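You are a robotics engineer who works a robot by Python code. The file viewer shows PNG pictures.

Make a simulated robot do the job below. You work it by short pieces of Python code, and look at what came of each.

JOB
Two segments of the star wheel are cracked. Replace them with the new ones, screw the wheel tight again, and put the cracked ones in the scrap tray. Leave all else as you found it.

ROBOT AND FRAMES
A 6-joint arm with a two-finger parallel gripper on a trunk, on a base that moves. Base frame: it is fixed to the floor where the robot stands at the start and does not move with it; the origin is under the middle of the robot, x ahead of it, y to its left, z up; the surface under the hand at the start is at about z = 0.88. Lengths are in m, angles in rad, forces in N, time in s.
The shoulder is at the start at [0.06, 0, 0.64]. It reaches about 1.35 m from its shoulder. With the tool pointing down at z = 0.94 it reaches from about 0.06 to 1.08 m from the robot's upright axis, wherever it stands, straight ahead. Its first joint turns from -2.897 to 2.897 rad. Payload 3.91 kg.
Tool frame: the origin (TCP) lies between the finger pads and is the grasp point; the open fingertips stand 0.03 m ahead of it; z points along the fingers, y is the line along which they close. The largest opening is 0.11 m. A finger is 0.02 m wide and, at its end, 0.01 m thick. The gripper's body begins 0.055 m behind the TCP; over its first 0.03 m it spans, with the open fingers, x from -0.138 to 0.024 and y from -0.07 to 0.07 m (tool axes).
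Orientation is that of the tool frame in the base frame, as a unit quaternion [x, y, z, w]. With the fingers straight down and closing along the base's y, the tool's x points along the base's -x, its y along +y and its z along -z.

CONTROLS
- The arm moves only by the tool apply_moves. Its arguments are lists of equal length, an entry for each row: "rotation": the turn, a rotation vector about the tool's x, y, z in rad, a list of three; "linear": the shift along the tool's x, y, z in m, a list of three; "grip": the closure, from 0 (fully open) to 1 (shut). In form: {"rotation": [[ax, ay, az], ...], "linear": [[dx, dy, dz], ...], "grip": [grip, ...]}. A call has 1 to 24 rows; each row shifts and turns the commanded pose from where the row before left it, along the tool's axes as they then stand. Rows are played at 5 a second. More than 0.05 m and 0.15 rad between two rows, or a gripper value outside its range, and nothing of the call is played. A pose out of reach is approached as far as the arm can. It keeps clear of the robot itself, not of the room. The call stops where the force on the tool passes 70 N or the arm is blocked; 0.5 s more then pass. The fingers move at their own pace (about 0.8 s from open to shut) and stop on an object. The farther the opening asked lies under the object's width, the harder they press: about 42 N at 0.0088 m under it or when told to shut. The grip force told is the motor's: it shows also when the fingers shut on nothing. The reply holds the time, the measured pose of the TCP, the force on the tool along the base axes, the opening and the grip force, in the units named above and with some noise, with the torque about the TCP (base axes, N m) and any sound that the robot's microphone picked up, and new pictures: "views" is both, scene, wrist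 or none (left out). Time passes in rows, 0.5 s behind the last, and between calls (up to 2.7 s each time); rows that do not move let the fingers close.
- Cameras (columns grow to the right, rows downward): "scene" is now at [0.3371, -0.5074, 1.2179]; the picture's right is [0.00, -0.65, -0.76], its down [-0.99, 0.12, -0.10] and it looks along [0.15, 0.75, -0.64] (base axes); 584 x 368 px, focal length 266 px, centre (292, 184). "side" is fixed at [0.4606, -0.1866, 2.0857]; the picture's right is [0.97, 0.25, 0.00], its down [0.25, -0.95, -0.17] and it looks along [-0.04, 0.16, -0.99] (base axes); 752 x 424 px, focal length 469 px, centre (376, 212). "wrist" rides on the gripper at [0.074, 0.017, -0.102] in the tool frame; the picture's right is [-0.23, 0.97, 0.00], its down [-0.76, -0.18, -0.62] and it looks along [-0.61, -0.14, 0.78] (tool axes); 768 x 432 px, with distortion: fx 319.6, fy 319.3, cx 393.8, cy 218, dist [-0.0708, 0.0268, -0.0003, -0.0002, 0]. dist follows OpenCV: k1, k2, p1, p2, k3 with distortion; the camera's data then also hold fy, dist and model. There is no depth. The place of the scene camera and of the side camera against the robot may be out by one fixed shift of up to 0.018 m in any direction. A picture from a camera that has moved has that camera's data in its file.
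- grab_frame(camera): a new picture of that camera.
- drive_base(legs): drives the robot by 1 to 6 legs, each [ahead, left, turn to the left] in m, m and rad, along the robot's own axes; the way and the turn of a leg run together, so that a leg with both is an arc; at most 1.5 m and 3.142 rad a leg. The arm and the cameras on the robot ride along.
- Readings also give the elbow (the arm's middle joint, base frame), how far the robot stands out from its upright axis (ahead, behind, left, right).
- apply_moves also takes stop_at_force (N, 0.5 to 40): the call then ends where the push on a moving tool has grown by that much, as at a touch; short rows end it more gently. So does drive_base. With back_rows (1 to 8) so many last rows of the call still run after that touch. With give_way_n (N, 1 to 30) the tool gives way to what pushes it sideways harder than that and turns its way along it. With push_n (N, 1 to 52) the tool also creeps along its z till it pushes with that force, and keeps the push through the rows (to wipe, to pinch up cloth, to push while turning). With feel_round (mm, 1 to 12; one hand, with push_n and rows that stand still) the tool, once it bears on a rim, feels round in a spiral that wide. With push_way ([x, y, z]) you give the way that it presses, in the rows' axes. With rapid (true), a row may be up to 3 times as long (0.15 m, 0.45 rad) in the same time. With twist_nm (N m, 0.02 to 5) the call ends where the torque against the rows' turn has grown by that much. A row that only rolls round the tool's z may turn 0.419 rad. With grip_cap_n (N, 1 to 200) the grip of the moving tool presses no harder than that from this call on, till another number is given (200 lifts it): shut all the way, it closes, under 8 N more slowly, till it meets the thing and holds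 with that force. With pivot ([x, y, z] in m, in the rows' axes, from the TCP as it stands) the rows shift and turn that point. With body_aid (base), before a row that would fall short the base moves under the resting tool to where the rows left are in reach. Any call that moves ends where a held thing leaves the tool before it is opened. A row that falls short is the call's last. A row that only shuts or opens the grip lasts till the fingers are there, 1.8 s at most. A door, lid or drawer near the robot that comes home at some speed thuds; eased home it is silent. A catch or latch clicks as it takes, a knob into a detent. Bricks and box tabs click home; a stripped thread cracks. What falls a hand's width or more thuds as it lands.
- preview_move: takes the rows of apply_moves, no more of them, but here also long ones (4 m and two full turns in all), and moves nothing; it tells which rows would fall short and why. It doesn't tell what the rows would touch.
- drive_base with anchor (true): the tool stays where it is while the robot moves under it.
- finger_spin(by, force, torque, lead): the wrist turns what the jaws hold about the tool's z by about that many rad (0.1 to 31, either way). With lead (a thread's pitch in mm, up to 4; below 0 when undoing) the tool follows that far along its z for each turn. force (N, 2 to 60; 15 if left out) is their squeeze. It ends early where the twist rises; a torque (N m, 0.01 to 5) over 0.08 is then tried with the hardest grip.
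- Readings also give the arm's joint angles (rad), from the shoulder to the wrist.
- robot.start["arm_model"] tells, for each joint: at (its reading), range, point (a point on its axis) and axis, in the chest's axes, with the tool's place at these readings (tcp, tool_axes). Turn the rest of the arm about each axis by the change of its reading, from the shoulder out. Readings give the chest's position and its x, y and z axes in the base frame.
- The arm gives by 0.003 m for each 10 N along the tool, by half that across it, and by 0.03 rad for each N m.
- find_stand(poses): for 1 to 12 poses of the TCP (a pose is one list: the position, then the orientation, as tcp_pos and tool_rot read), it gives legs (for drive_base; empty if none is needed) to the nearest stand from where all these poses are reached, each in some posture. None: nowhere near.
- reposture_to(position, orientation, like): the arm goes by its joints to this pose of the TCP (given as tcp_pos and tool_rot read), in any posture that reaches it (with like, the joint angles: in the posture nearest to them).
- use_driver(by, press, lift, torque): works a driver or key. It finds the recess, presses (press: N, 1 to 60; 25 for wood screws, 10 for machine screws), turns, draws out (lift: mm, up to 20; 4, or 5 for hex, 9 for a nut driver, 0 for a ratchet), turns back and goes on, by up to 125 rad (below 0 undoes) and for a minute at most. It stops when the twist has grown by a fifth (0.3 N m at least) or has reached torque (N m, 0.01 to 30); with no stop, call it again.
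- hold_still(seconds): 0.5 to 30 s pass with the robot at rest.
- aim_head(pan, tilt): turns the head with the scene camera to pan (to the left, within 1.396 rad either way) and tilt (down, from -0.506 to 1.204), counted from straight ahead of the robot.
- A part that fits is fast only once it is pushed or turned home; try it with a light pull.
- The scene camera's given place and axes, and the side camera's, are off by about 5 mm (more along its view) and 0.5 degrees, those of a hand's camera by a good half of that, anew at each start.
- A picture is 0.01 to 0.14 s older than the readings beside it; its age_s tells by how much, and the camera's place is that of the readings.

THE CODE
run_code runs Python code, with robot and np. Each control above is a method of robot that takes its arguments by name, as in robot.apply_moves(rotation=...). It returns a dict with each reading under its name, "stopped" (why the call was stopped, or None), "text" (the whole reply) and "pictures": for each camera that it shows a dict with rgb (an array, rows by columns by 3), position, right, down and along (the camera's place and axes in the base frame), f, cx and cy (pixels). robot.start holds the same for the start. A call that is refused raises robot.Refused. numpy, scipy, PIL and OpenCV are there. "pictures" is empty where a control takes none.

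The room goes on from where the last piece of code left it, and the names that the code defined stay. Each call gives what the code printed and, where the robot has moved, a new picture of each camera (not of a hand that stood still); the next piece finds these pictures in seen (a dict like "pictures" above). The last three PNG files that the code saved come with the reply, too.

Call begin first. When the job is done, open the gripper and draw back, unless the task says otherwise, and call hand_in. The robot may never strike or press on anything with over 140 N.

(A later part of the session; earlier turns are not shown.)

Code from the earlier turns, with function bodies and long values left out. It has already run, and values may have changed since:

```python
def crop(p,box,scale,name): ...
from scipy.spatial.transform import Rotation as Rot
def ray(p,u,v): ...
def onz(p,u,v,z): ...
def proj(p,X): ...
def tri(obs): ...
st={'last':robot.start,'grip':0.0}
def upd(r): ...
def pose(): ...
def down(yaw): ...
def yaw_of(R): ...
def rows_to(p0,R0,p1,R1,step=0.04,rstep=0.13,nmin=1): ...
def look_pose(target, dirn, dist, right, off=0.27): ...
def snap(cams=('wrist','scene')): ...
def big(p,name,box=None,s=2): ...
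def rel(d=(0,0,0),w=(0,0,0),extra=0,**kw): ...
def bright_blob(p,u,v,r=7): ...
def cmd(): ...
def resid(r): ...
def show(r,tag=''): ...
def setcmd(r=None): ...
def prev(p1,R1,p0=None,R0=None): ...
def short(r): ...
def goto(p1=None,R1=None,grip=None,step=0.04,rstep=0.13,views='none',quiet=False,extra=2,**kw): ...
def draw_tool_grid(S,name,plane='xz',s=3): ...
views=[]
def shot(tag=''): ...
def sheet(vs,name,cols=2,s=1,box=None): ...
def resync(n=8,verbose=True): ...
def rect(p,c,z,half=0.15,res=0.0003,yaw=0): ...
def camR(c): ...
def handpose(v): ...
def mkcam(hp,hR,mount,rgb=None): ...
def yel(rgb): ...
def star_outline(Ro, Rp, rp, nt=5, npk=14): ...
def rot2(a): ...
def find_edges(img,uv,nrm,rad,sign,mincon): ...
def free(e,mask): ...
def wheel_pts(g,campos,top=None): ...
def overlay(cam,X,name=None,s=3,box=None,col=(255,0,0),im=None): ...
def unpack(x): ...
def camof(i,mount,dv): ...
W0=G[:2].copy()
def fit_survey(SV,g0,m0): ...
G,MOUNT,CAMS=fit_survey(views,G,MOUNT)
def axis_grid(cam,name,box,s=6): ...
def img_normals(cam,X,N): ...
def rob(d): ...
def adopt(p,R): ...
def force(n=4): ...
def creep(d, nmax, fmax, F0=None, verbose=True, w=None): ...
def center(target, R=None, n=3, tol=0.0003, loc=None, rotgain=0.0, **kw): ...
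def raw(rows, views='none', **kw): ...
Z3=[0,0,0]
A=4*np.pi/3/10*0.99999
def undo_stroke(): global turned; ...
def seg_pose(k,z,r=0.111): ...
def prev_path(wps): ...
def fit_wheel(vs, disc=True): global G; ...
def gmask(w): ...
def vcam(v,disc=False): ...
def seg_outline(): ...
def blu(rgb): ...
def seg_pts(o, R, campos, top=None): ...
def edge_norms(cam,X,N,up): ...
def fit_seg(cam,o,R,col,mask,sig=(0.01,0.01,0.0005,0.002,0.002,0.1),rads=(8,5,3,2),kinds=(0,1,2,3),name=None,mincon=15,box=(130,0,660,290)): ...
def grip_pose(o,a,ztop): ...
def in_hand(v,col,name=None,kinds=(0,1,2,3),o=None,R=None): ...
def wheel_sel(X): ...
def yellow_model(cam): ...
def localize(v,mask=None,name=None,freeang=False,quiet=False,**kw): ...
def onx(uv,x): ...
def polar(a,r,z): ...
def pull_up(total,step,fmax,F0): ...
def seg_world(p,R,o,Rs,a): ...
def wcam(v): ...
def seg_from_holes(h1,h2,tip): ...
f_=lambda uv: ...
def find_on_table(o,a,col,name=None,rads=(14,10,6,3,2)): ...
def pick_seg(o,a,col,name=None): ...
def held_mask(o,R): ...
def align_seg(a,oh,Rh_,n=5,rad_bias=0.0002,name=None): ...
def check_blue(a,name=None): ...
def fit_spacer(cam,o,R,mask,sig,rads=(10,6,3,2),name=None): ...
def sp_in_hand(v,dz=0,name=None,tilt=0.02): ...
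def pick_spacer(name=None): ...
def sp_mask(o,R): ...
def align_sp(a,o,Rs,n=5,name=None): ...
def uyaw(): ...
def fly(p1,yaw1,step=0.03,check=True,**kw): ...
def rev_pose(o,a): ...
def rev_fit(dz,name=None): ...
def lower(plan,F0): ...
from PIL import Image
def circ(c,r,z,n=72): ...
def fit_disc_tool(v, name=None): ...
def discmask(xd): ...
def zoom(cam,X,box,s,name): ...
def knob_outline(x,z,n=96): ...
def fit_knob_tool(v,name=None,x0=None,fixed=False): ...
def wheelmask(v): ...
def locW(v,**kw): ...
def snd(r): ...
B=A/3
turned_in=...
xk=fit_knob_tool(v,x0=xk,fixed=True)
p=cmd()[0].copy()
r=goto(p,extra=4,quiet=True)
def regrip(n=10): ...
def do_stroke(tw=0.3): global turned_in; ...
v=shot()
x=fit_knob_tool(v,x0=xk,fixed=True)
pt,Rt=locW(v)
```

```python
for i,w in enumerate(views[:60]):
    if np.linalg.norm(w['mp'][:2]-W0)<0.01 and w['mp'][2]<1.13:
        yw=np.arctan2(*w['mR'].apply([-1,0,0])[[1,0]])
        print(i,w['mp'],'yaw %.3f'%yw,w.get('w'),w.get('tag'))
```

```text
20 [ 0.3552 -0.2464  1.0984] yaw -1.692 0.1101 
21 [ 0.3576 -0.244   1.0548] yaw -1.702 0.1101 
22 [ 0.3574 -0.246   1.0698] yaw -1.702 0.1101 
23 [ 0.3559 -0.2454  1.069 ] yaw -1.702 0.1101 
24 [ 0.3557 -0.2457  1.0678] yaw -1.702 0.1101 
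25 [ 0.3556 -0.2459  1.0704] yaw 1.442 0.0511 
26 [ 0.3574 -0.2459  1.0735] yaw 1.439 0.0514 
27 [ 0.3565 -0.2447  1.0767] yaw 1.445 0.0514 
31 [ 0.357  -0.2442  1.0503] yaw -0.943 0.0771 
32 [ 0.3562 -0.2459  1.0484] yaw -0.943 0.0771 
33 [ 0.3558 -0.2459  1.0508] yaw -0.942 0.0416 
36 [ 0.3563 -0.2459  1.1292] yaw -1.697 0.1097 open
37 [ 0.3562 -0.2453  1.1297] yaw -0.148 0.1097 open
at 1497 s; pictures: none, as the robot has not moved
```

```python
for i in (22,23,24,25,26,27):
    w=views[i];x=fit_knob_tool(w,x0=np.r_[0.0005,0,w['mp'][2]-1.0572 if i<25 else 0.012,xk[3:]],fixed=True,name='a.png' if i==24 else None);x=fit_knob_tool(w,x0=x,fixed=True);pt,Rt=locW(w,quiet=True);print(i,pt,'knob top',pt+Rt.apply(x[:3]))
def regrip2(n=10,dz=0.0118):
    global xk
    r=raw([(Z3,Z3,0.35)]*3+[([0,0,-A],Z3,0.35)]*n+[(Z3,Z3,0.35)]*3)
    assert not(r['stopped'] or short(r))
    for i in range(3):
        v=shot();x=fit_knob_tool(v,x0=xk,fixed=True);x=fit_knob_tool(v,x0=x,fixed=True);pt,Rt=locW(v,quiet=True);print('   TCP',pt,'knob top',pt+Rt.apply(x[:3]),'dth %.4f'%v['dth'])
        e=np.array([x[0]-0.0004,x[1],x[2]-dz])
        if np.linalg.norm(e)<0.0007: break
        p,R=cmd();goto(p+R.apply(e),quiet=True,extra=3)
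    r=raw([(Z3,Z3,0.48),(Z3,Z3,1.0)]+[(Z3,Z3,1.0)]*5);print('   grip',r['grip_width'],r.get('mean force'),r['torque'])
regrip2();ok=do_stroke()
v=shot();x=fit_knob_tool(v,x0=xk,fixed=True);pt,Rt=locW(v);print(pt,'knob top',pt+Rt.apply(x[:3]),turned_in/2/np.pi)
```

```text
knob in tool [   0.23   -1.32   12.87 1609.62   24.8    -2.09   15.93] n 90 e 0.07
knob in tool [   0.22   -1.32   12.89 1609.63   24.8    -2.09   15.93] n 90 e 0.07
22 [ 0.3577 -0.2457  1.0694] knob top [ 0.3564 -0.2453  1.0565]
knob in tool [  -0.6     0.34   11.86 1609.15   24.8    -2.09   15.93] n 90 e 0.07
knob in tool [  -0.6     0.34   11.86 1609.16   24.8    -2.09   15.93] n 90 e 0.07
23 [ 0.3561 -0.2446  1.0684] knob top [ 0.3563 -0.2453  1.0566]
knob in tool [   0.69   -0.21   11.69 1609.44   24.8    -2.09   15.93] n 90 e 0.07
knob in tool [   0.66   -0.22   11.73 1609.5    24.8    -2.09   15.93] n 90 e 0.07
24 [ 0.3566 -0.2459  1.0683] knob top [ 0.3564 -0.2452  1.0566]
knob in tool [   0.12   -0.13   12.65 1609.97   24.8    -2.09   15.93] n 65 e 0.07
knob in tool [   0.1    -0.13   12.69 1609.92   24.8    -2.09   15.93] n 65 e 0.08
25 [ 0.3561 -0.245   1.07  ] knob top [ 0.3562 -0.2452  1.0573]
knob in tool [  -0.1    -0.11   11.86 1598.7    24.8    -2.09   15.93] n 58 e 0.07
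knob in tool [  -0.09   -0.11   11.85 1598.69   24.8    -2.09   15.93] n 58 e 0.07
26 [ 0.3561 -0.2452  1.0731] knob top [ 0.3563 -0.2452  1.0613]
knob in tool [   0.88   -0.14   12.24 1597.48   24.8    -2.09   15.93] n 58 e 0.06
knob in tool [   0.87   -0.14   12.26 1597.49   24.8    -2.09   15.93] n 58 e 0.06
27 [ 0.356  -0.2447  1.0772] knob top [ 0.356  -0.2456  1.0649]
knob in tool [   1.01   -0.39   14.78 1598.33   24.8    -2.09   15.93] n 90 e 0.10
knob in tool [   0.92   -0.41   14.93 1598.81   24.8    -2.09   15.93] n 89 e 0.07
   TCP [ 0.3563 -0.2442  1.0733] knob top [ 0.3566 -0.2452  1.0584] dth -0.0028
knob in tool [   0.02   -0.15   11.36 1596.97   24.8    -2.09   15.93] n 88 e 0.07
knob in tool [   0.03   -0.15   11.35 1596.96   24.8    -2.09   15.93] n 88 e 0.07
   TCP [ 0.3564 -0.2451  1.0697] knob top [ 0.3566 -0.2452  1.0584] dth -0.0036
   grip 0.0512 [0.76, 0.5, -0.16] [-0.11, 0.19, -0.03]
0 yaw 0.605 [0.3564, -0.2452, 1.0693] F [-2.03, -2.18, 0.07] T [-0.05, -0.09, 0.03] 0.0512 None
1 yaw -0.232 [0.3563, -0.2449, 1.0691] F [0.17, 1.03, 0.02] T [-0.07, -0.2, 0.06] 0.0512 None
2 yaw -1.070 [0.3564, -0.2447, 1.0689] F [-0.99, 3.78, -3.35] T [0.0, 0.08, 0.03] 0.0512 None
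3 yaw -1.908 [0.3567, -0.2454, 1.0689] F [0.11, 3.79, -2.81] T [0.11, 0.07, 0.01] 0.0512 None
4 yaw -2.746 [0.3568, -0.2456, 1.0687] F [1.76, 0.71, -3.24] T [-0.16, -0.2, 0.05] 0.0512 None
knob in tool [  -0.07   -0.13   11.45 1596.85   24.8    -2.09   15.93] n 67 e 0.05
loc n 115 e 0.18 true-cmd [0.02 0.67 4.01] [ 0.1 -1.2  6.5] vs readings [ 0.7  0.8 -0.4  0.4 -1.1  0.  -2. ]
[ 0.3567 -0.2452  1.0689] knob top [ 0.3566 -0.2451  1.0574] 3.3333
at 1515 s; pictures: scene, wrist, side, a.png
```

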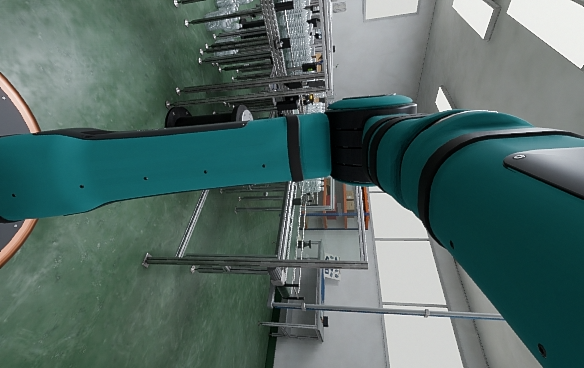

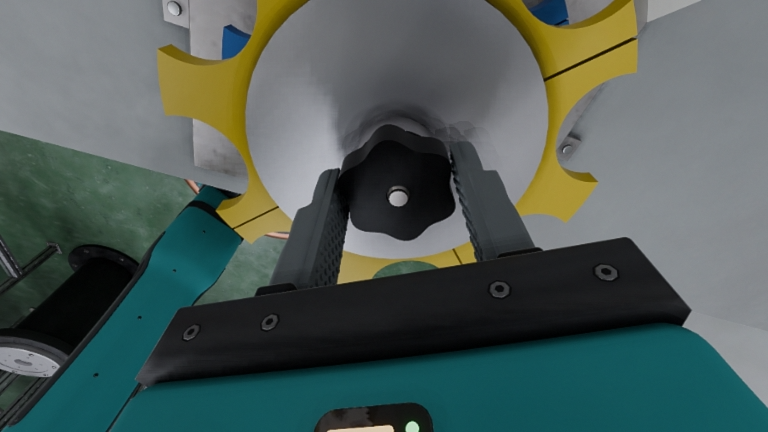

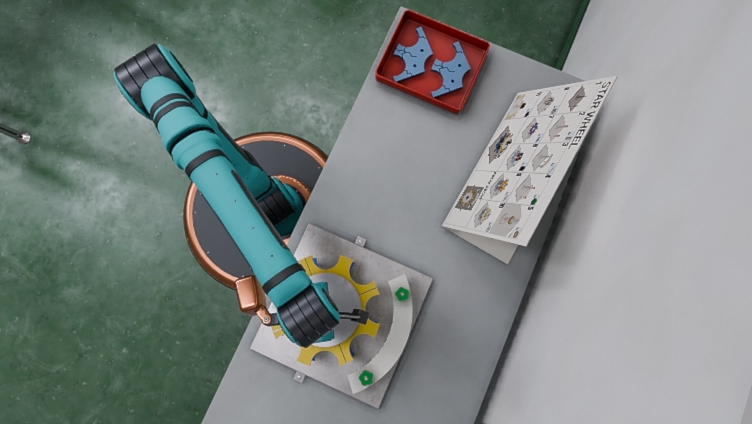

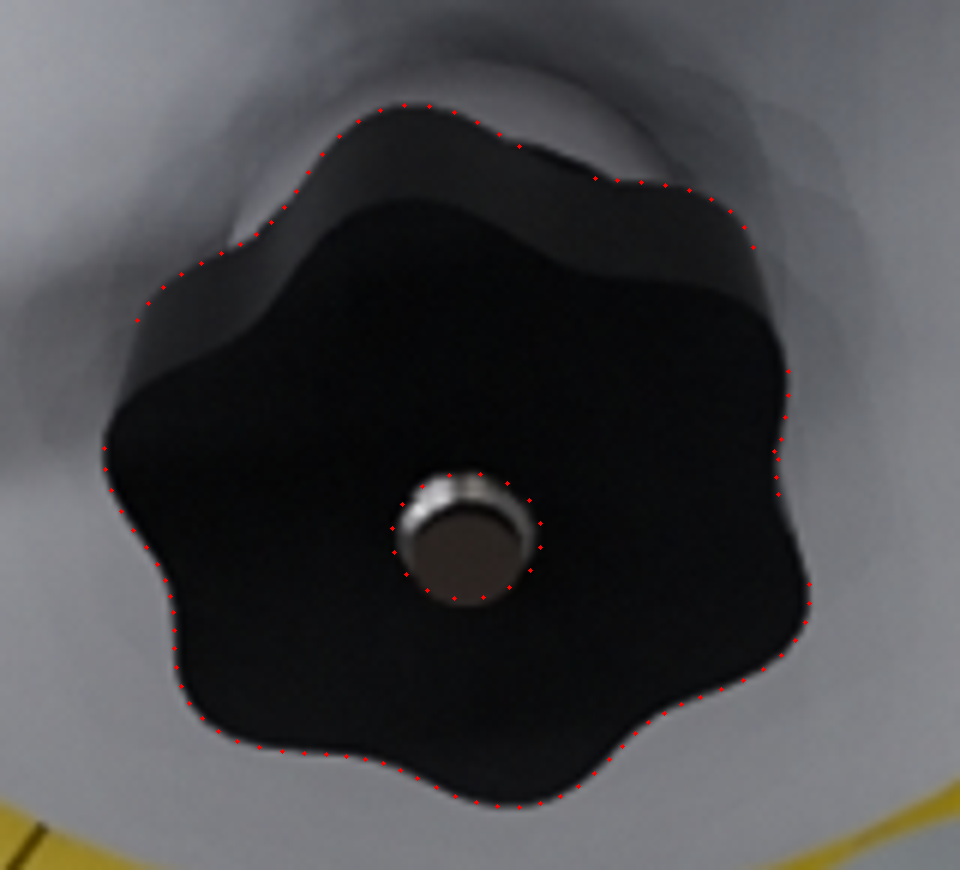

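```python
regrip2()
def turn_step(a,nrows=2,tw=0.3,still=4):
    global turned_in
    r=raw([([0,0,a/nrows],[0,0,a/nrows/2/np.pi*0.0015],1)]*nrows+[(Z3,Z3,1)]*still,twist_nm=tw);snd(r)
    my=np.arctan2(*Rot.from_quat(r['tool_rot']).apply([-1,0,0])[[1,0]])
    print('cmd yaw %.3f read %.3f'%(uyaw(),my),r['tcp_pos'],'F',r.get('mean force'),'T',r['torque'],r['grip_width'],r['stopped'])
    turned_in+=a
    return r
for k in range(18):
    r=turn_step(0.28 if k<9 else 0.14,2)
    if r['stopped'] or short(r) or r['torque'][2]>0.25: break
v=shot();x=fit_knob_tool(v,x0=xk,fixed=True);pt,Rt=locW(v);print(pt,'knob top',pt+Rt.apply(x[:3]),turned_in/2/np.pi)
```

```text
knob in tool [   0.27   -0.08   12.79 1594.04   24.8    -2.09   15.93] n 89 e 0.07
knob in tool [   0.24   -0.08   12.84 1594.07   24.8    -2.09   15.93] n 89 e 0.07
   TCP [ 0.3565 -0.2449  1.0702] knob top [ 0.3566 -0.2452  1.0573] dth -0.0040
knob in tool [   0.16   -0.01   11.89 1593.7    24.8    -2.09   15.93] n 89 e 0.07
knob in tool [   0.16   -0.01   11.89 1593.71   24.8    -2.09   15.93] n 89 e 0.07
   TCP [ 0.3566 -0.245   1.0693] knob top [ 0.3566 -0.2452  1.0574] dth -0.0042
   grip 0.0516 [-0.33, 0.37, 0.06] [0.17, 0.36, 0.07]
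cmd yaw 1.163 read 1.172 [0.3564, -0.246, 1.0694] F [-0.4, -0.03, 0.68] T [0.06, 0.34, 0.02] 0.0516 None
cmd yaw 0.883 read 0.889 [0.3564, -0.246, 1.0693] F [-1.01, -1.23, 0.64] T [0.31, 0.52, 0.02] 0.0516 None
cmd yaw 0.603 read 0.609 [0.3564, -0.246, 1.0692] F [-1.09, -1.43, 0.15] T [-0.14, 0.26, 0.0] 0.0516 None
cmd yaw 0.323 read 0.327 [0.3563, -0.246, 1.0692] F [1.45, 1.37, 0.03] T [0.21, 0.31, -0.01] 0.0516 None
cmd yaw 0.043 read 0.046 [0.3563, -0.246, 1.0691] F [-0.28, 1.61, -0.08] T [0.12, -0.06, -0.05] 0.0516 None
cmd yaw -0.237 read -0.229 [0.3563, -0.2459, 1.069] F [-1.2, 1.32, -0.05] T [0.0, 0.05, -0.06] 0.0516 None
cmd yaw -0.517 read -0.511 [0.3563, -0.2458, 1.069] F [-1.49, 0.01, 0.04] T [-0.12, -0.02, -0.07] 0.0516 None
cmd yaw -0.797 read -0.795 [0.3563, -0.2458, 1.0689] F [-2.04, -1.15, 0.24] T [-0.02, 0.15, -0.04] 0.0516 None
cmd yaw -1.077 read -1.073 [0.3564, -0.2458, 1.0688] F [-2.32, 1.81, -0.08] T [0.09, 0.08, 0.01] 0.0516 None
cmd yaw -1.217 read -1.213 [0.3564, -0.2458, 1.0688] F [-1.62, 2.86, 0.3] T [0.0, -0.05, 0.1] 0.0516 None
cmd yaw -1.357 read -1.353 [0.3567, -0.2459, 1.0697] F [-1.05, 2.35, -0.06] T [-0.21, -0.11, 0.02] 0.0516 None
cmd yaw -1.497 read -1.490 [0.3567, -0.2459, 1.0697] F [-1.11, 1.97, 0.17] T [0.06, 0.05, -0.05] 0.0516 None
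cmd yaw -1.637 read -1.634 [0.3568, -0.2459, 1.0697] F [-1.02, 1.16, 0.19] T [0.15, -0.03, 0.1] 0.0516 None
cmd yaw -1.777 read -1.773 [0.3568, -0.2459, 1.0697] F [-1.41, 0.42, 0.22] T [0.18, 0.15, 0.09] 0.0516 None
cmd yaw -1.917 read -1.906 [0.3568, -0.2459, 1.0696] F [-1.02, 0.24, 0.38] T [0.32, 0.26, 0.09] 0.0516 None
cmd yaw -2.057 read -2.050 [0.3568, -0.246, 1.0696] F [0.37, 3.18, 0.1] T [-0.27, -0.38, 0.0] 0.0516 None
cmd yaw -2.197 read -2.190 [0.3568, -0.246, 1.0696] F [1.28, 2.45, -0.03] T [-0.09, -0.06, 0.05] 0.0516 None
cmd yaw -2.337 read -2.332 [0.3568, -0.246, 1.0695] F [1.28, 1.84, 0.27] T [-0.02, -0.18, 0.1] 0.0516 None
knob in tool [   0.12   -0.1    11.83 1593.45   24.8    -2.09   15.93] n 67 e 0.07
loc n 93 e 0.15 true-cmd [-0.28  0.47  5.73] [-0.4 -3.4  5.2] vs readings [ 0.3  0.7 -0.6  0.1  0.5  0.  -6.4]
[ 0.3565 -0.2452  1.0687] knob top [ 0.3566 -0.2451  1.0568] 3.934905684887367
at 1547 s; pictures: scene, wrist, side
```

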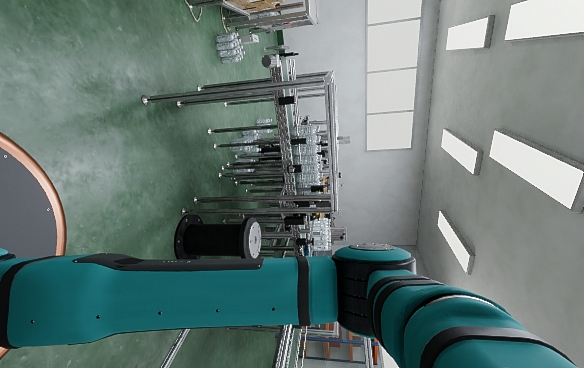

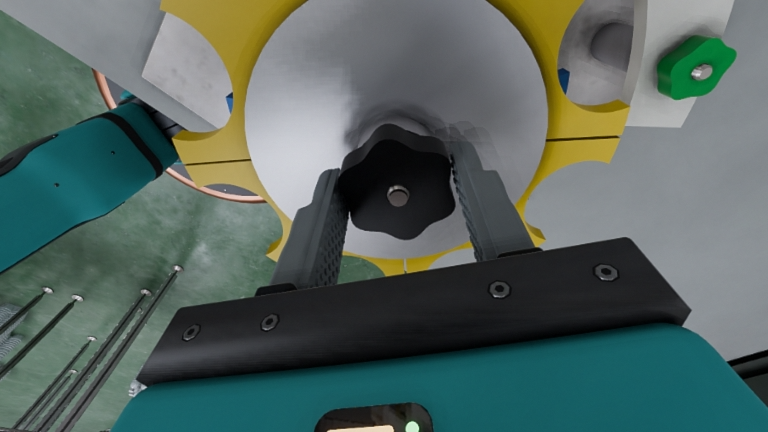

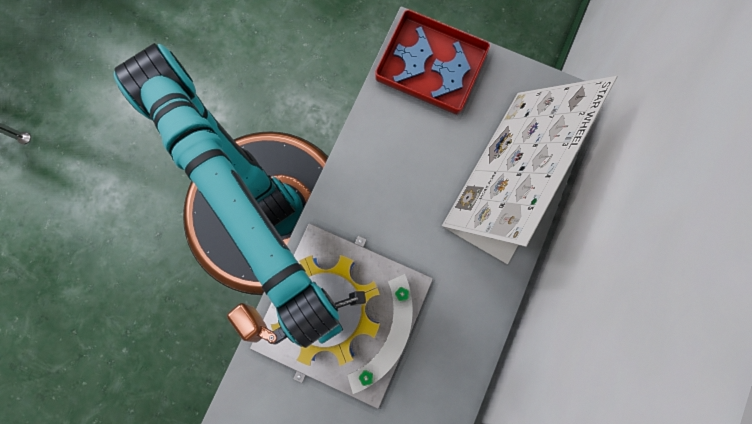

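```python
regrip2(5)
for k in range(16):
    r=turn_step(0.14,2)
    if r['stopped'] or short(r) or r['torque'][2]>0.25: break
v=shot();x=fit_knob_tool(v,x0=xk,fixed=True);pt,Rt=locW(v);print(pt,'knob top',pt+Rt.apply(x[:3]),turned_in/2/np.pi,v['dth'])
print(r['text'])
```

```text
knob in tool [   0.26   -0.22   12.18 1593.29   24.8    -2.09   15.93] n 90 e 0.08
knob in tool [   0.25   -0.22   12.2  1593.32   24.8    -2.09   15.93] n 90 e 0.07
   TCP [ 0.357  -0.2452  1.069 ] knob top [ 0.3567 -0.2453  1.0568] dth -0.0057
   grip 0.0513 [-0.44, -0.05, 0.02] [0.16, 0.06, 0.01]
cmd yaw -0.383 read -0.374 [0.3568, -0.2462, 1.0699] F [-1.17, -0.11, 0.13] T [0.13, 0.17, 0.08] 0.0513 None
cmd yaw -0.523 read -0.518 [0.3568, -0.2462, 1.0698] F [-1.65, -0.72, 0.13] T [-0.04, 0.13, 0.08] 0.0513 None
cmd yaw -0.663 read -0.654 [0.3568, -0.2462, 1.0698] F [-1.81, -1.23, -0.01] T [-0.12, -0.15, 0.04] 0.0513 None
cmd yaw -0.803 read -0.795 [0.3568, -0.2462, 1.0698] F [-2.07, -0.68, -0.16] T [-0.09, -0.23, -0.03] 0.0513 None
cmd yaw -0.943 read -0.934 [0.3568, -0.2462, 1.0698] F [1.55, 0.6, 0.06] T [-0.13, -0.26, 0.07] 0.0513 None
cmd yaw -1.083 read -1.078 [0.3567, -0.2462, 1.0697] F [1.59, 0.05, -0.04] T [0.13, -0.03, -0.01] 0.0513 None
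cmd yaw -1.223 read -1.214 [0.3567, -0.2462, 1.0697] F [1.44, -0.85, 0.25] T [-0.02, -0.11, 0.04] 0.0513 None
cmd yaw -1.363 read -1.355 [0.3567, -0.2462, 1.0697] F [1.12, -1.9, 0.2] T [0.18, 0.02, 0.04] 0.0513 None
cmd yaw -1.503 read -1.496 [0.3567, -0.2462, 1.0696] F [-0.98, 0.45, 0.06] T [-0.08, -0.07, 0.08] 0.0513 None
cmd yaw -1.643 read -1.632 [0.3567, -0.2462, 1.0696] F [-1.84, 1.25, 0.11] T [0.17, 0.03, 0.12] 0.0513 None
cmd yaw -1.783 read -1.773 [0.3567, -0.2462, 1.0696] F [-1.4, 0.32, -0.15] T [-0.05, -0.01, 0.13] 0.0513 None
cmd yaw -1.923 read -1.912 [0.3567, -0.2462, 1.0696] F [-1.81, -0.06, -0.15] T [-0.16, -0.15, 0.14] 0.0513 None
cmd yaw -2.063 read -2.057 [0.3567, -0.2461, 1.0695] F [-1.61, -0.11, 0.1] T [-0.04, -0.07, 0.13] 0.0513 None
cmd yaw -2.203 read -2.192 [0.3567, -0.2461, 1.0695] F [-2.02, -0.97, 0.21] T [0.06, 0.15, 0.11] 0.0513 None
cmd yaw -2.343 read -2.338 [0.3567, -0.2461, 1.0695] F [-2.47, -1.19, 0.49] T [0.08, 0.11, 0.15] 0.0513 None
cmd yaw -2.483 read -2.471 [0.3567, -0.2461, 1.0694] F [-2.42, -1.42, -0.11] T [-0.09, -0.07, 0.16] 0.0513 None
knob in tool [   0.39   -0.11   12.21 1592.57   24.8    -2.09   15.93] n 67 e 0.09
loc n 89 e 0.12 true-cmd [-0.65  0.21  6.48] [-4.7 -1.6 11.2] vs readings [  0.1  -0.2   0.1  -0.7   0.4   0.1 -45.4]
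[ 0.3561 -0.2455  1.0689] knob top [ 0.3564 -0.2452  1.0567] 4.291412757413214 -0.04538725179026111
time: 1578.3
tcp_pos: [0.3567, -0.2461, 1.0694]
tool_rot: [0.944, 0.329, 0.0, 0.003]
ft_force: [-3.8, -1.5, -0.1]
mean force: [-2.42, -1.42, -0.11]
torque: [-0.09, -0.07, 0.16]
grip_width: 0.0513
grip_force: 41.9
joint angles: [0.691, -0.356, 0.0, 1.895, -0.002, 1.595, 1.778]
elbow: [-0.0685, 0.1055, 1.2114]
joints allow a turn about the tool's z of: [1.222, -4.712]
robot x, y, heading: [-0.0003, -0.0009, 0.002]
stands out: [0.45, 0.305, 0.305, 0.318]
chest position: [0.0614, -0.0005, 0.6399]
chest axes: [[1.0, 0.0, -0.001], [0.0, 1.0, 0.0004], [0.001, -0.0004, 1.0]]
head pan, tilt: [-1.389, -0.155]
at 1579 s; pictures: scene, wrist, side
```

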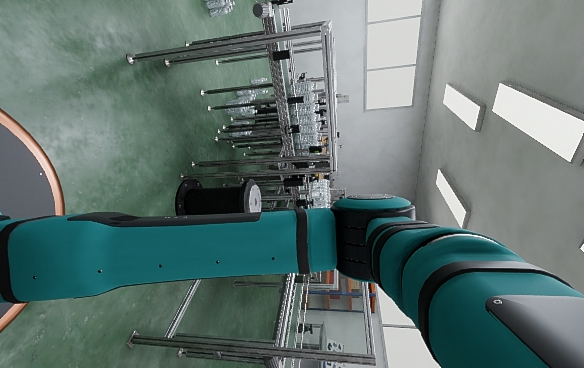

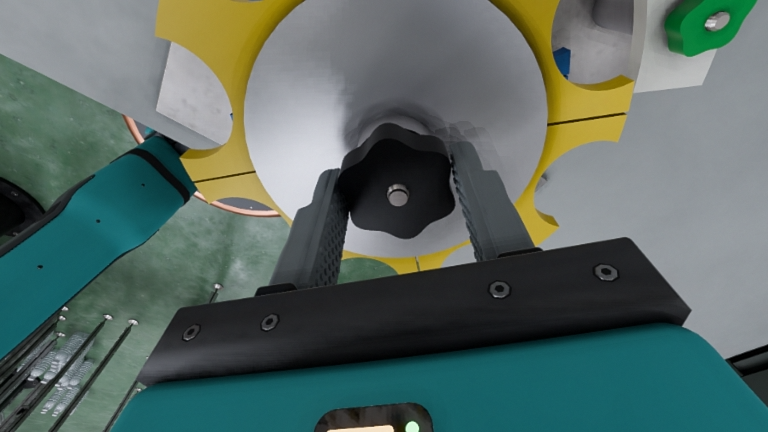

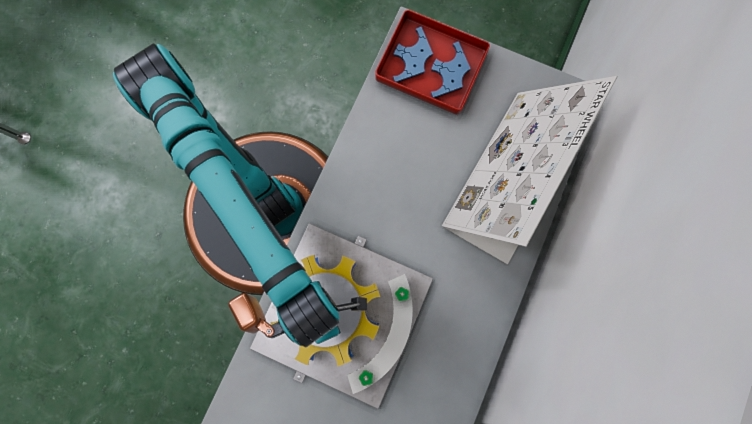

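```python
G=np.array(G,float);G3_before=G[3];print(G)
_locW=locW
def wheel_angle(v):
    pt,Rt=locW(v,quiet=True);return v['dth']
regrip2(5)
for k in range(15):
    r=turn_step(0.14,2,tw=0.5)
    if k%3==2: print('    wheel',wheel_angle(shot()))
    if r['stopped'] or short(r) or r['torque'][2]>0.45: break
v=shot();x=fit_knob_tool(v,x0=xk,fixed=True);pt,Rt=locW(v,name='a.png');print(pt,'knob top',pt+Rt.apply(x[:3]),turned_in/2/np.pi,v['dth'])
```

```text
[ 0.3563 -0.2452  1.0109 -0.1305  0.125   0.1202  0.0318  0.0117  0.0803  1.0167]
knob in tool [  -0.11    0.13   12.97 1587.99   24.8    -2.09   15.93] n 90 e 0.07
knob in tool [  -0.14    0.13   13.02 1588.04   24.8    -2.09   15.93] n 90 e 0.07
   TCP [ 0.3563 -0.2456  1.0696] knob top [ 0.3565 -0.2454  1.0565] dth -0.0465
knob in tool [   0.94   -0.02   12.06 1586.65   24.8    -2.09   15.93] n 91 e 0.07
knob in tool [   0.93   -0.03   12.07 1586.66   24.8    -2.09   15.93] n 91 e 0.07
   TCP [ 0.3573 -0.2458  1.0686] knob top [ 0.3564 -0.2454  1.0565] dth -0.0446
   grip 0.0513 [-0.79, -0.29, 0.02] [0.1, 0.06, 0.09]
 t 1586.3 p [ 0.358  -0.2456  1.0684] yaw -0.411 dp [0.7 0.2 7.3] dr [ -1.  -2. 117.] F [-1.3, -0.9, 0.8] T [0.16, -0.04, -0.24] w 0.0512 gf 41.9 STOP stopped in row 3: the torque grew by the amount asked; the commanded pose is now the measured one
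     stopped in row 3 : the torque grew by the amount asked; the commanded pose is now the measured one
cmd yaw -0.411 read -0.411 [0.358, -0.2456, 1.0684] F None T [0.16, -0.04, -0.24] 0.0512 stopped in row 3: the torque grew by the amount asked; the commanded pose is now the measured one
knob in tool [   1.6    -0.13   12.19 1507.55   24.8    -2.09   15.93] n 67 e 0.06
loc n 111 e 0.12 true-cmd [ 0.02 -0.45  0.23] [2.3 0.2 9.3] vs readings [  0.2  -0.3   0.1  -0.9   0.3   0.1 -43.5]
[ 0.358  -0.246   1.0686] knob top [ 0.3565 -0.2455  1.0564] 4.313694449446079 -0.04350278539413387
at 1587 s; pictures: scene, wrist, side, a.png
```

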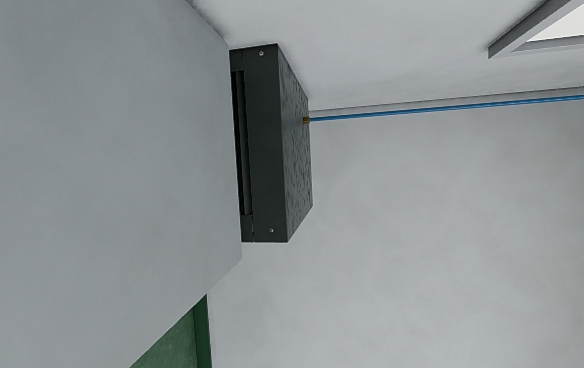

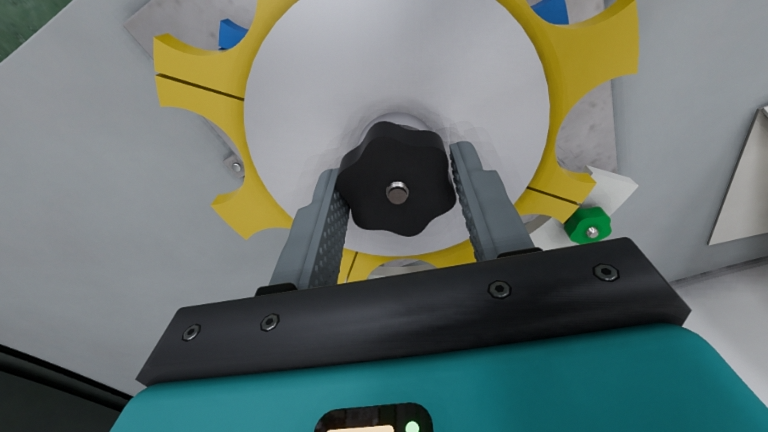

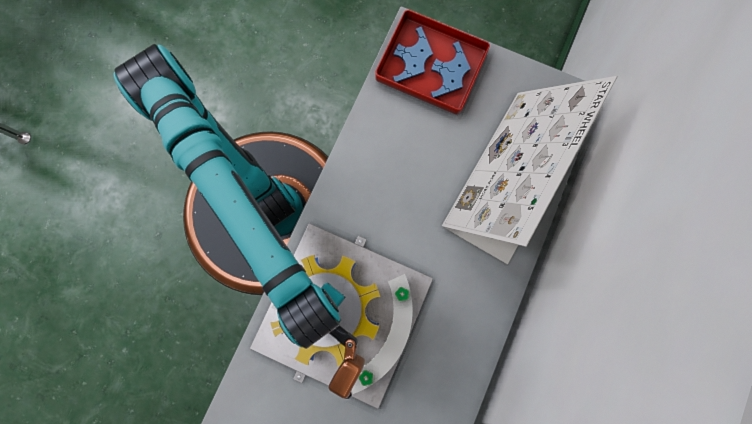

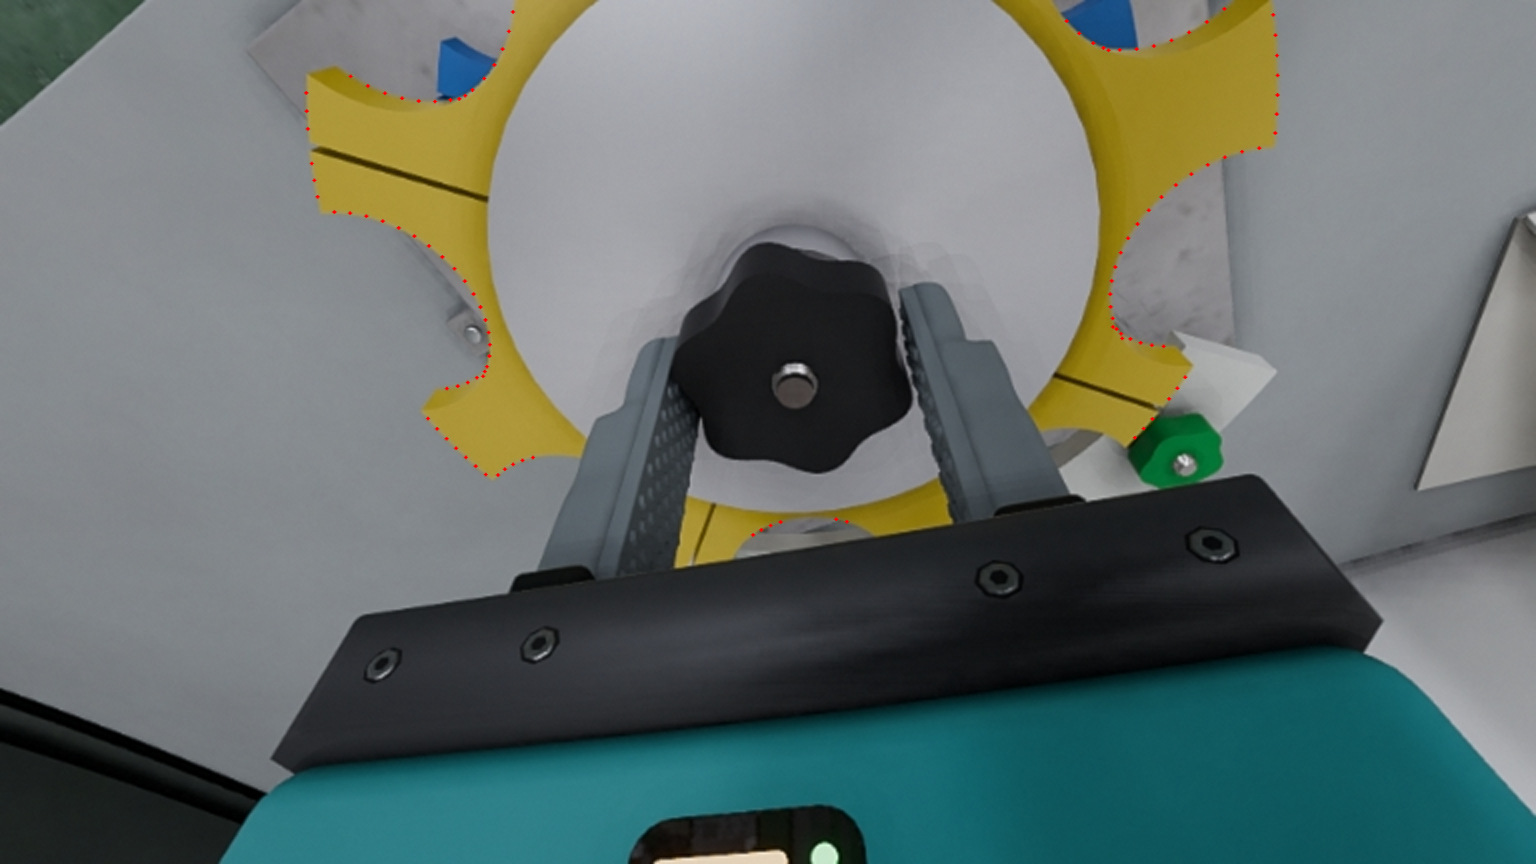

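```python
def knob_world_angle(v):
    x=fit_knob_tool(v,x0=np.r_[xk[:3],lastang[0],xk[4:]],fixed=True);lastang[0]=x[3];pt,Rt=locW(v,quiet=True)
    d=Rt.apply([np.cos(x[3]),np.sin(x[3]),0]);return np.arctan2(d[1],d[0])%(np.pi/3),(pt+Rt.apply(x[:3]))[2],v['dth']
lastang=[1.609];print('as found',knob_world_angle(views[24]))
lastang=[1.587];print('before last step',knob_world_angle(views[-2]))
lastang=[1.51];print('now',knob_world_angle(views[-1]))
def tstep(a):
    r=raw([([0,0,a],Z3,1)]+[(Z3,Z3,1)]*5);snd(r)
    my=np.arctan2(*Rot.from_quat(r['tool_rot']).apply([-1,0,0])[[1,0]])
    print('cmd yaw %.3f read %.3f'%(uyaw(),my),'F',r.get('mean force'),'T',r['torque'],r['grip_width'],r['stopped']);return r
for k in range(22):
    r=tstep(0.012)
    if r['stopped'] or r['torque'][2]>0.8: break
print(knob_world_angle(shot()))
```

```text
knob in tool [   0.66   -0.22   11.73 1609.5    24.8    -2.09   15.93] n 90 e 0.07
as found (np.float64(0.8778530991951607), np.float64(1.0565988290541741), np.float64(-0.03746437055031653))
knob in tool [   0.94   -0.02   12.06 1586.65   24.8    -2.09   15.93] n 91 e 0.07
before last step (np.float64(0.1262759245711671), np.float64(1.0565330818354282), np.float64(-0.04458908743196))
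knob in tool [   1.6    -0.13   12.19 1507.55   24.8    -2.09   15.93] n 67 e 0.06
now (np.float64(0.18523757056929901), np.float64(1.0564459668848334), np.float64(-0.04350278539413387))
cmd yaw -0.423 read -0.409 F [2.99, -1.84, 0.17] T [0.16, 0.04, 0.1] 0.0512 None
cmd yaw -0.435 read -0.419 F [4.04, -2.34, -0.09] T [-0.1, -0.07, 0.2] 0.0512 None
cmd yaw -0.447 read -0.436 F [3.69, -2.33, -0.08] T [0.0, 0.0, 0.16] 0.0512 None
cmd yaw -0.459 read -0.440 F [3.78, -2.74, 0.37] T [-0.14, 0.04, 0.14] 0.0512 None
cmd yaw -0.471 read -0.458 F [3.52, -2.33, -0.1] T [-0.16, -0.01, 0.1] 0.0512 None
cmd yaw -0.483 read -0.464 F [3.62, -2.65, 0.46] T [-0.02, -0.09, 0.07] 0.0512 None
cmd yaw -0.495 read -0.474 F [3.82, -2.63, -0.01] T [-0.08, -0.06, 0.17] 0.0512 None
cmd yaw -0.507 read -0.476 F [3.54, -2.61, -0.07] T [0.0, -0.1, 0.42] 0.0512 None
cmd yaw -0.519 read -0.487 F [-0.84, -1.33, 0.41] T [-0.05, 0.04, 0.57] 0.0513 None
cmd yaw -0.531 read -0.505 F [0.78, -2.56, 0.2] T [-0.08, 0.0, 0.58] 0.0513 None
cmd yaw -0.543 read -0.518 F [1.8, -2.57, -0.13] T [-0.11, -0.02, 0.45] 0.0508 None
cmd yaw -0.555 read -0.530 F [-1.08, -1.44, 0.09] T [0.15, -0.08, 0.5] 0.0509 None
cmd yaw -0.567 read -0.543 F [0.74, -2.72, 0.23] T [-0.07, 0.02, 0.48] 0.0509 None
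cmd yaw -0.579 read -0.555 F [-0.65, -1.84, 0.12] T [0.06, -0.02, 0.48] 0.0506 None
cmd yaw -0.591 read -0.570 F [-0.32, -0.95, -0.27] T [-0.12, 0.06, 0.31] 0.0505 None
cmd yaw -0.603 read -0.576 F [-1.68, -1.22, 0.11] T [-0.1, 0.04, 0.37] 0.0506 None
cmd yaw -0.615 read -0.595 F [-0.66, -2.17, 0.11] T [-0.12, 0.04, 0.22] 0.0506 None
cmd yaw -0.627 read -0.609 F [1.38, -3.1, 0.44] T [-0.2, 0.08, 0.2] 0.0506 None
cmd yaw -0.639 read -0.616 F [-1.57, -1.23, 0.04] T [-0.06, 0.04, 0.26] 0.0505 None
cmd yaw -0.651 read -0.635 F [0.25, -2.76, 0.27] T [0.0, 0.01, 0.32] 0.05 None
cmd yaw -0.663 read -0.637 F [-1.5, -2.27, 0.26] T [0.12, -0.09, 0.54] 0.05 None
cmd yaw -0.675 read -0.645 F [0.33, -3.5, 0.16] T [-0.09, -0.06, 0.63] 0.05 None
knob in tool [   1.4    -0.15   12.15 1335.53   24.8    -2.09   15.93] n 70 e 0.07
(np.float64(0.1137018250763615), np.float64(1.0563655951204958), np.float64(-0.05235525242012637))
at 1617 s; pictures: scene, wrist, side
```

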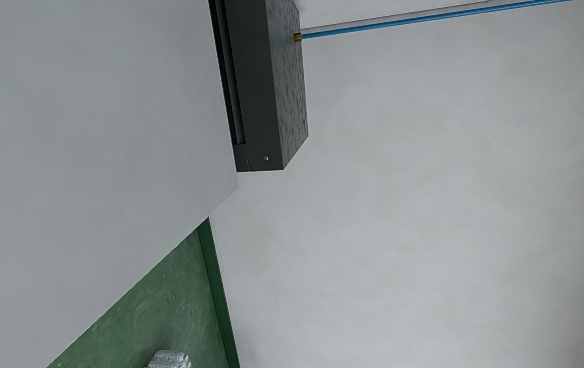

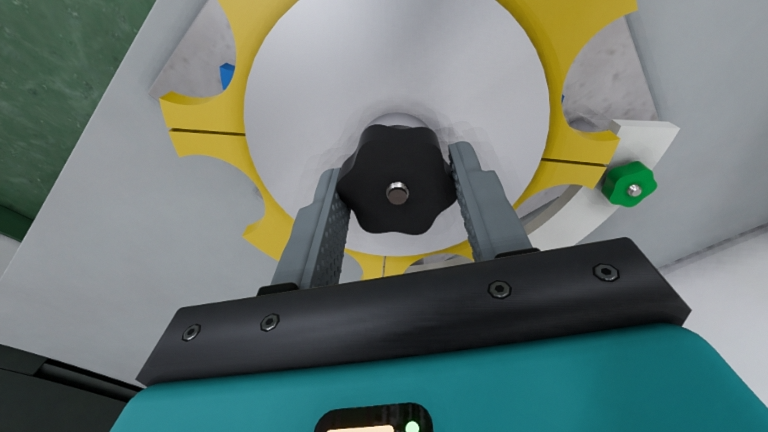

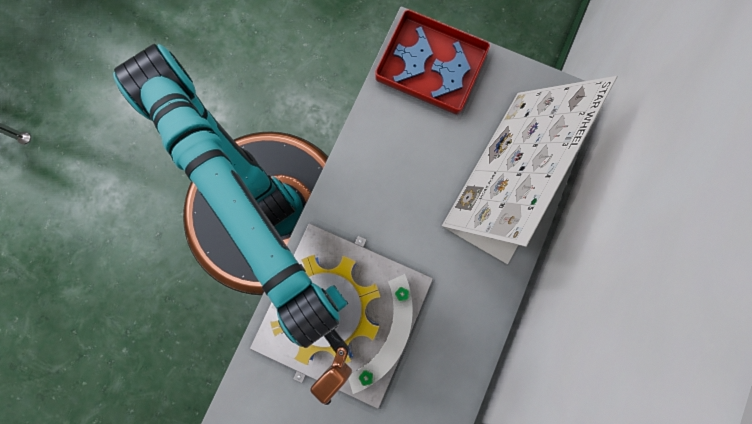

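```python
for k in range(14):
    r=tstep(0.012)
    if k%3==2: print('    ',knob_world_angle(shot()))
    if r['stopped'] or r['torque'][2]>0.95: break
print(knob_world_angle(shot()))
```

```text
cmd yaw -0.687 read -0.652 F [-0.21, -3.34, -0.06] T [0.02, 0.02, 0.72] 0.05 None
cmd yaw -0.699 read -0.662 F [0.89, -3.87, 0.2] T [-0.06, -0.04, 0.78] 0.05 None
cmd yaw -0.711 read -0.671 F [-2.19, -2.41, -0.15] T [-0.02, -0.02, 0.93] 0.05 None
knob in tool [   1.28   -0.12   12.16 1312.26   24.8    -2.09   15.93] n 71 e 0.06
     (np.float64(0.11189664467274185), np.float64(1.0563458961315513), np.float64(-0.052055339001059124))
cmd yaw -0.723 read -0.679 F [-1.25, -1.94, 0.26] T [-0.2, 0.13, 1.09] 0.05 None
knob in tool [   1.53   -0.13   12.21 1300.74   24.8    -2.09   15.93] n 71 e 0.07
(np.float64(0.11087825196679058), np.float64(1.0563450744598049), np.float64(-0.053270385295242056))
at 1623 s; pictures: scene, wrist, side
```

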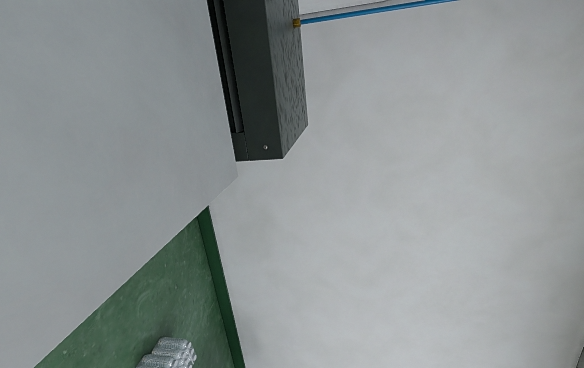

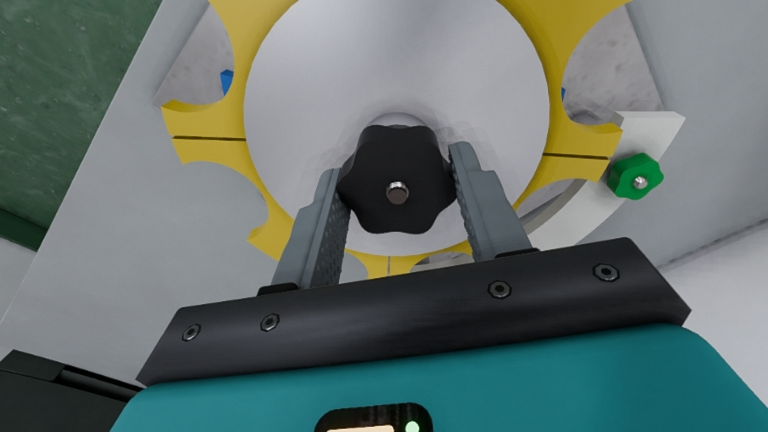

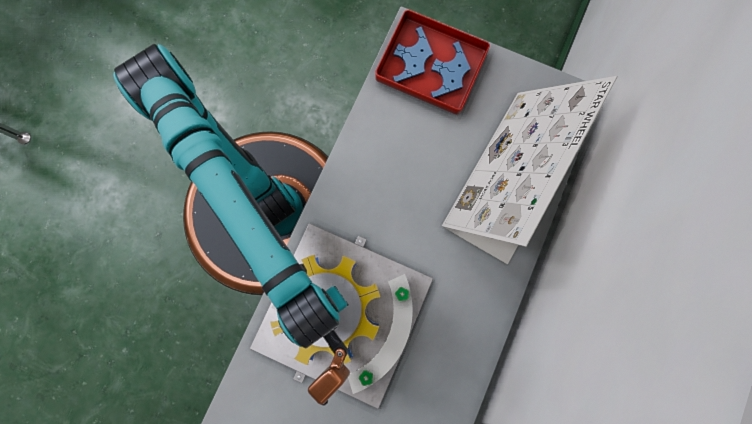

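```python
r=raw([(Z3,Z3,0.5)]*2+[(Z3,Z3,0.2)]*5);snd(r);show(r)
lastang=[1.26];print(knob_world_angle(shot()))
r=upd(robot.hold_still(seconds=3));snd(r)
print(knob_world_angle(shot()))
setcmd(r)
goto(cmd()[0]+[0,0,0.03],step=0.006,quiet=True)
p=cmd()[0].copy();p[2]=1.18;goto(p,down(uyaw()),step=0.02,grip=0.0)
```

```text
t 1625.1 p [ 0.3568 -0.2445  1.0671] yaw -0.713 dp [-1.2  1.1 -1.3] dr [-1.  3. 10.] F [-0.16, -0.35, -0.07] T [-0.02, 0.02, 0.03] w 0.0881 gf 0.0 
knob in tool [   0.52   -0.36   12.28 1266.99   24.8    -2.09   15.93] n 93 e 0.07
(np.float64(0.11375058807472871), np.float64(1.0563278873638124), np.float64(-0.05086629485584433))
knob in tool [   0.53   -0.36   12.28 1267.21   24.8    -2.09   15.93] n 93 e 0.06
(np.float64(0.1135932626749574), np.float64(1.0563283540577069), np.float64(-0.050768251809629156))
 t 1632.1 p [ 0.3567 -0.2464  1.1819] yaw -0.713 dp [-0.2 -1.9  1.9] dr [ 6. -7.  0.] F [0.08, 0.17, 0.76] T [-0.01, 0.01, 0.01] w 0.1098 gf 0.1
at 1632 s; pictures: scene, wrist, side
```

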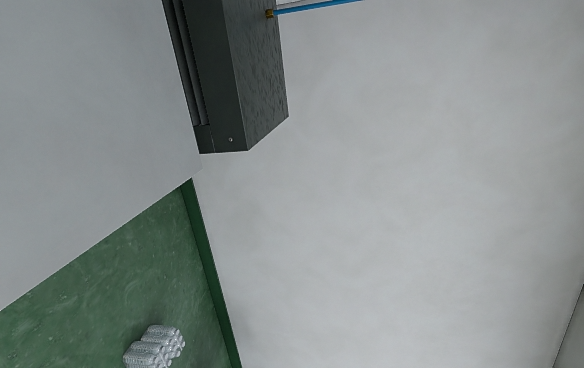

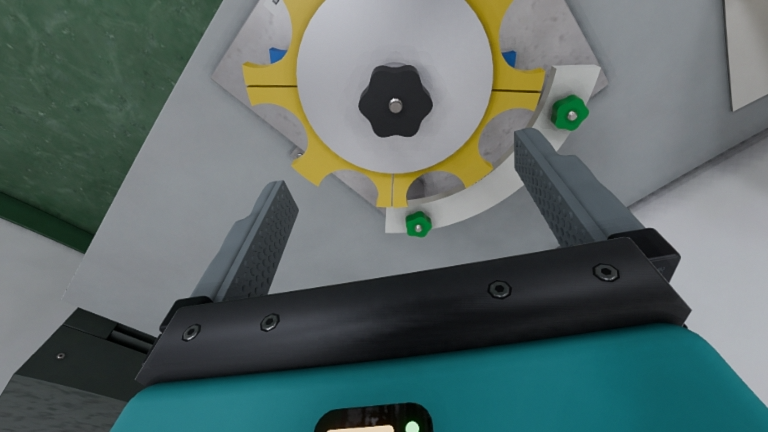

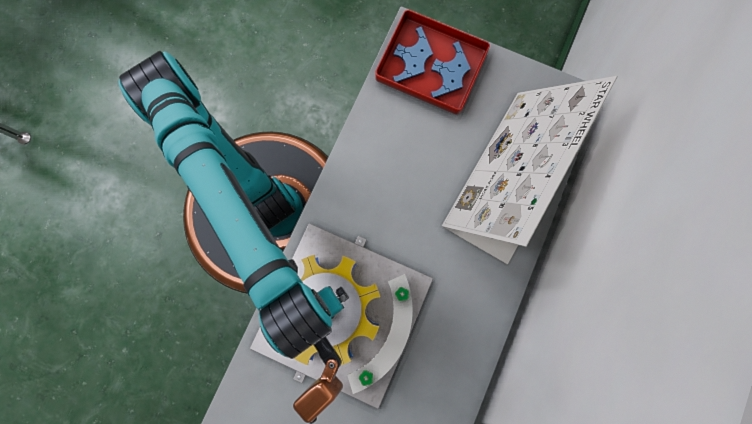

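```python
print(robot.start['tcp_pos'],robot.start['tool_rot'],robot.start.get('head pan, tilt'))
ps=np.array(robot.start['tcp_pos'])
fly([0.26,-0.5,1.18],0.0,step=0.03)
r=upd(robot.aim_head(pan=0.864,tilt=-0.154))
goto(ps,Rot.from_quat(robot.start['tool_rot']),step=0.03)
S=robot.start['pictures'];print(list(S))
now={c:robot.grab_frame(camera=c)['pictures'][c]['rgb'] for c in ('side','scene','wrist')}
Image.fromarray(np.vstack([S['side']['rgb'],now['side']])).resize((1128,1272),Image.BICUBIC).save('a.png')
Image.fromarray(np.vstack([S['scene']['rgb'],now['scene']])).resize((876,1104),Image.BICUBIC).save('b.png')
Image.fromarray(np.vstack([S['wrist']['rgb'],now['wrist']])).save('c.png')
```

```text
[0.2102, -0.5882, 1.1574] [-0.001, 1.0, 0.0, 0.0] [0.864, -0.154]
 t 1635.3 p [ 0.2598 -0.5014  1.1807] yaw 0.000 dp [-0.2 -1.4  0.7] dr [ 8. -2.  0.] F [-0.01, 0.09, -0.08] T [0.01, -0.01, -0.01] w 0.1098 gf 0.0 
 t 1639.5 p [ 0.2106 -0.5889  1.1561] yaw 0.004 dp [ 0.4 -0.7 -1.3] dr [ 2. -6.  2.] F [-0.38, -0.18, 0.19] T [0.02, 0.02, -0.01] w 0.1098 gf 0.1 
['scene', 'wrist', 'side']
at 1640 s; pictures: scene, wrist, side, a.png, b.png, c.png
```

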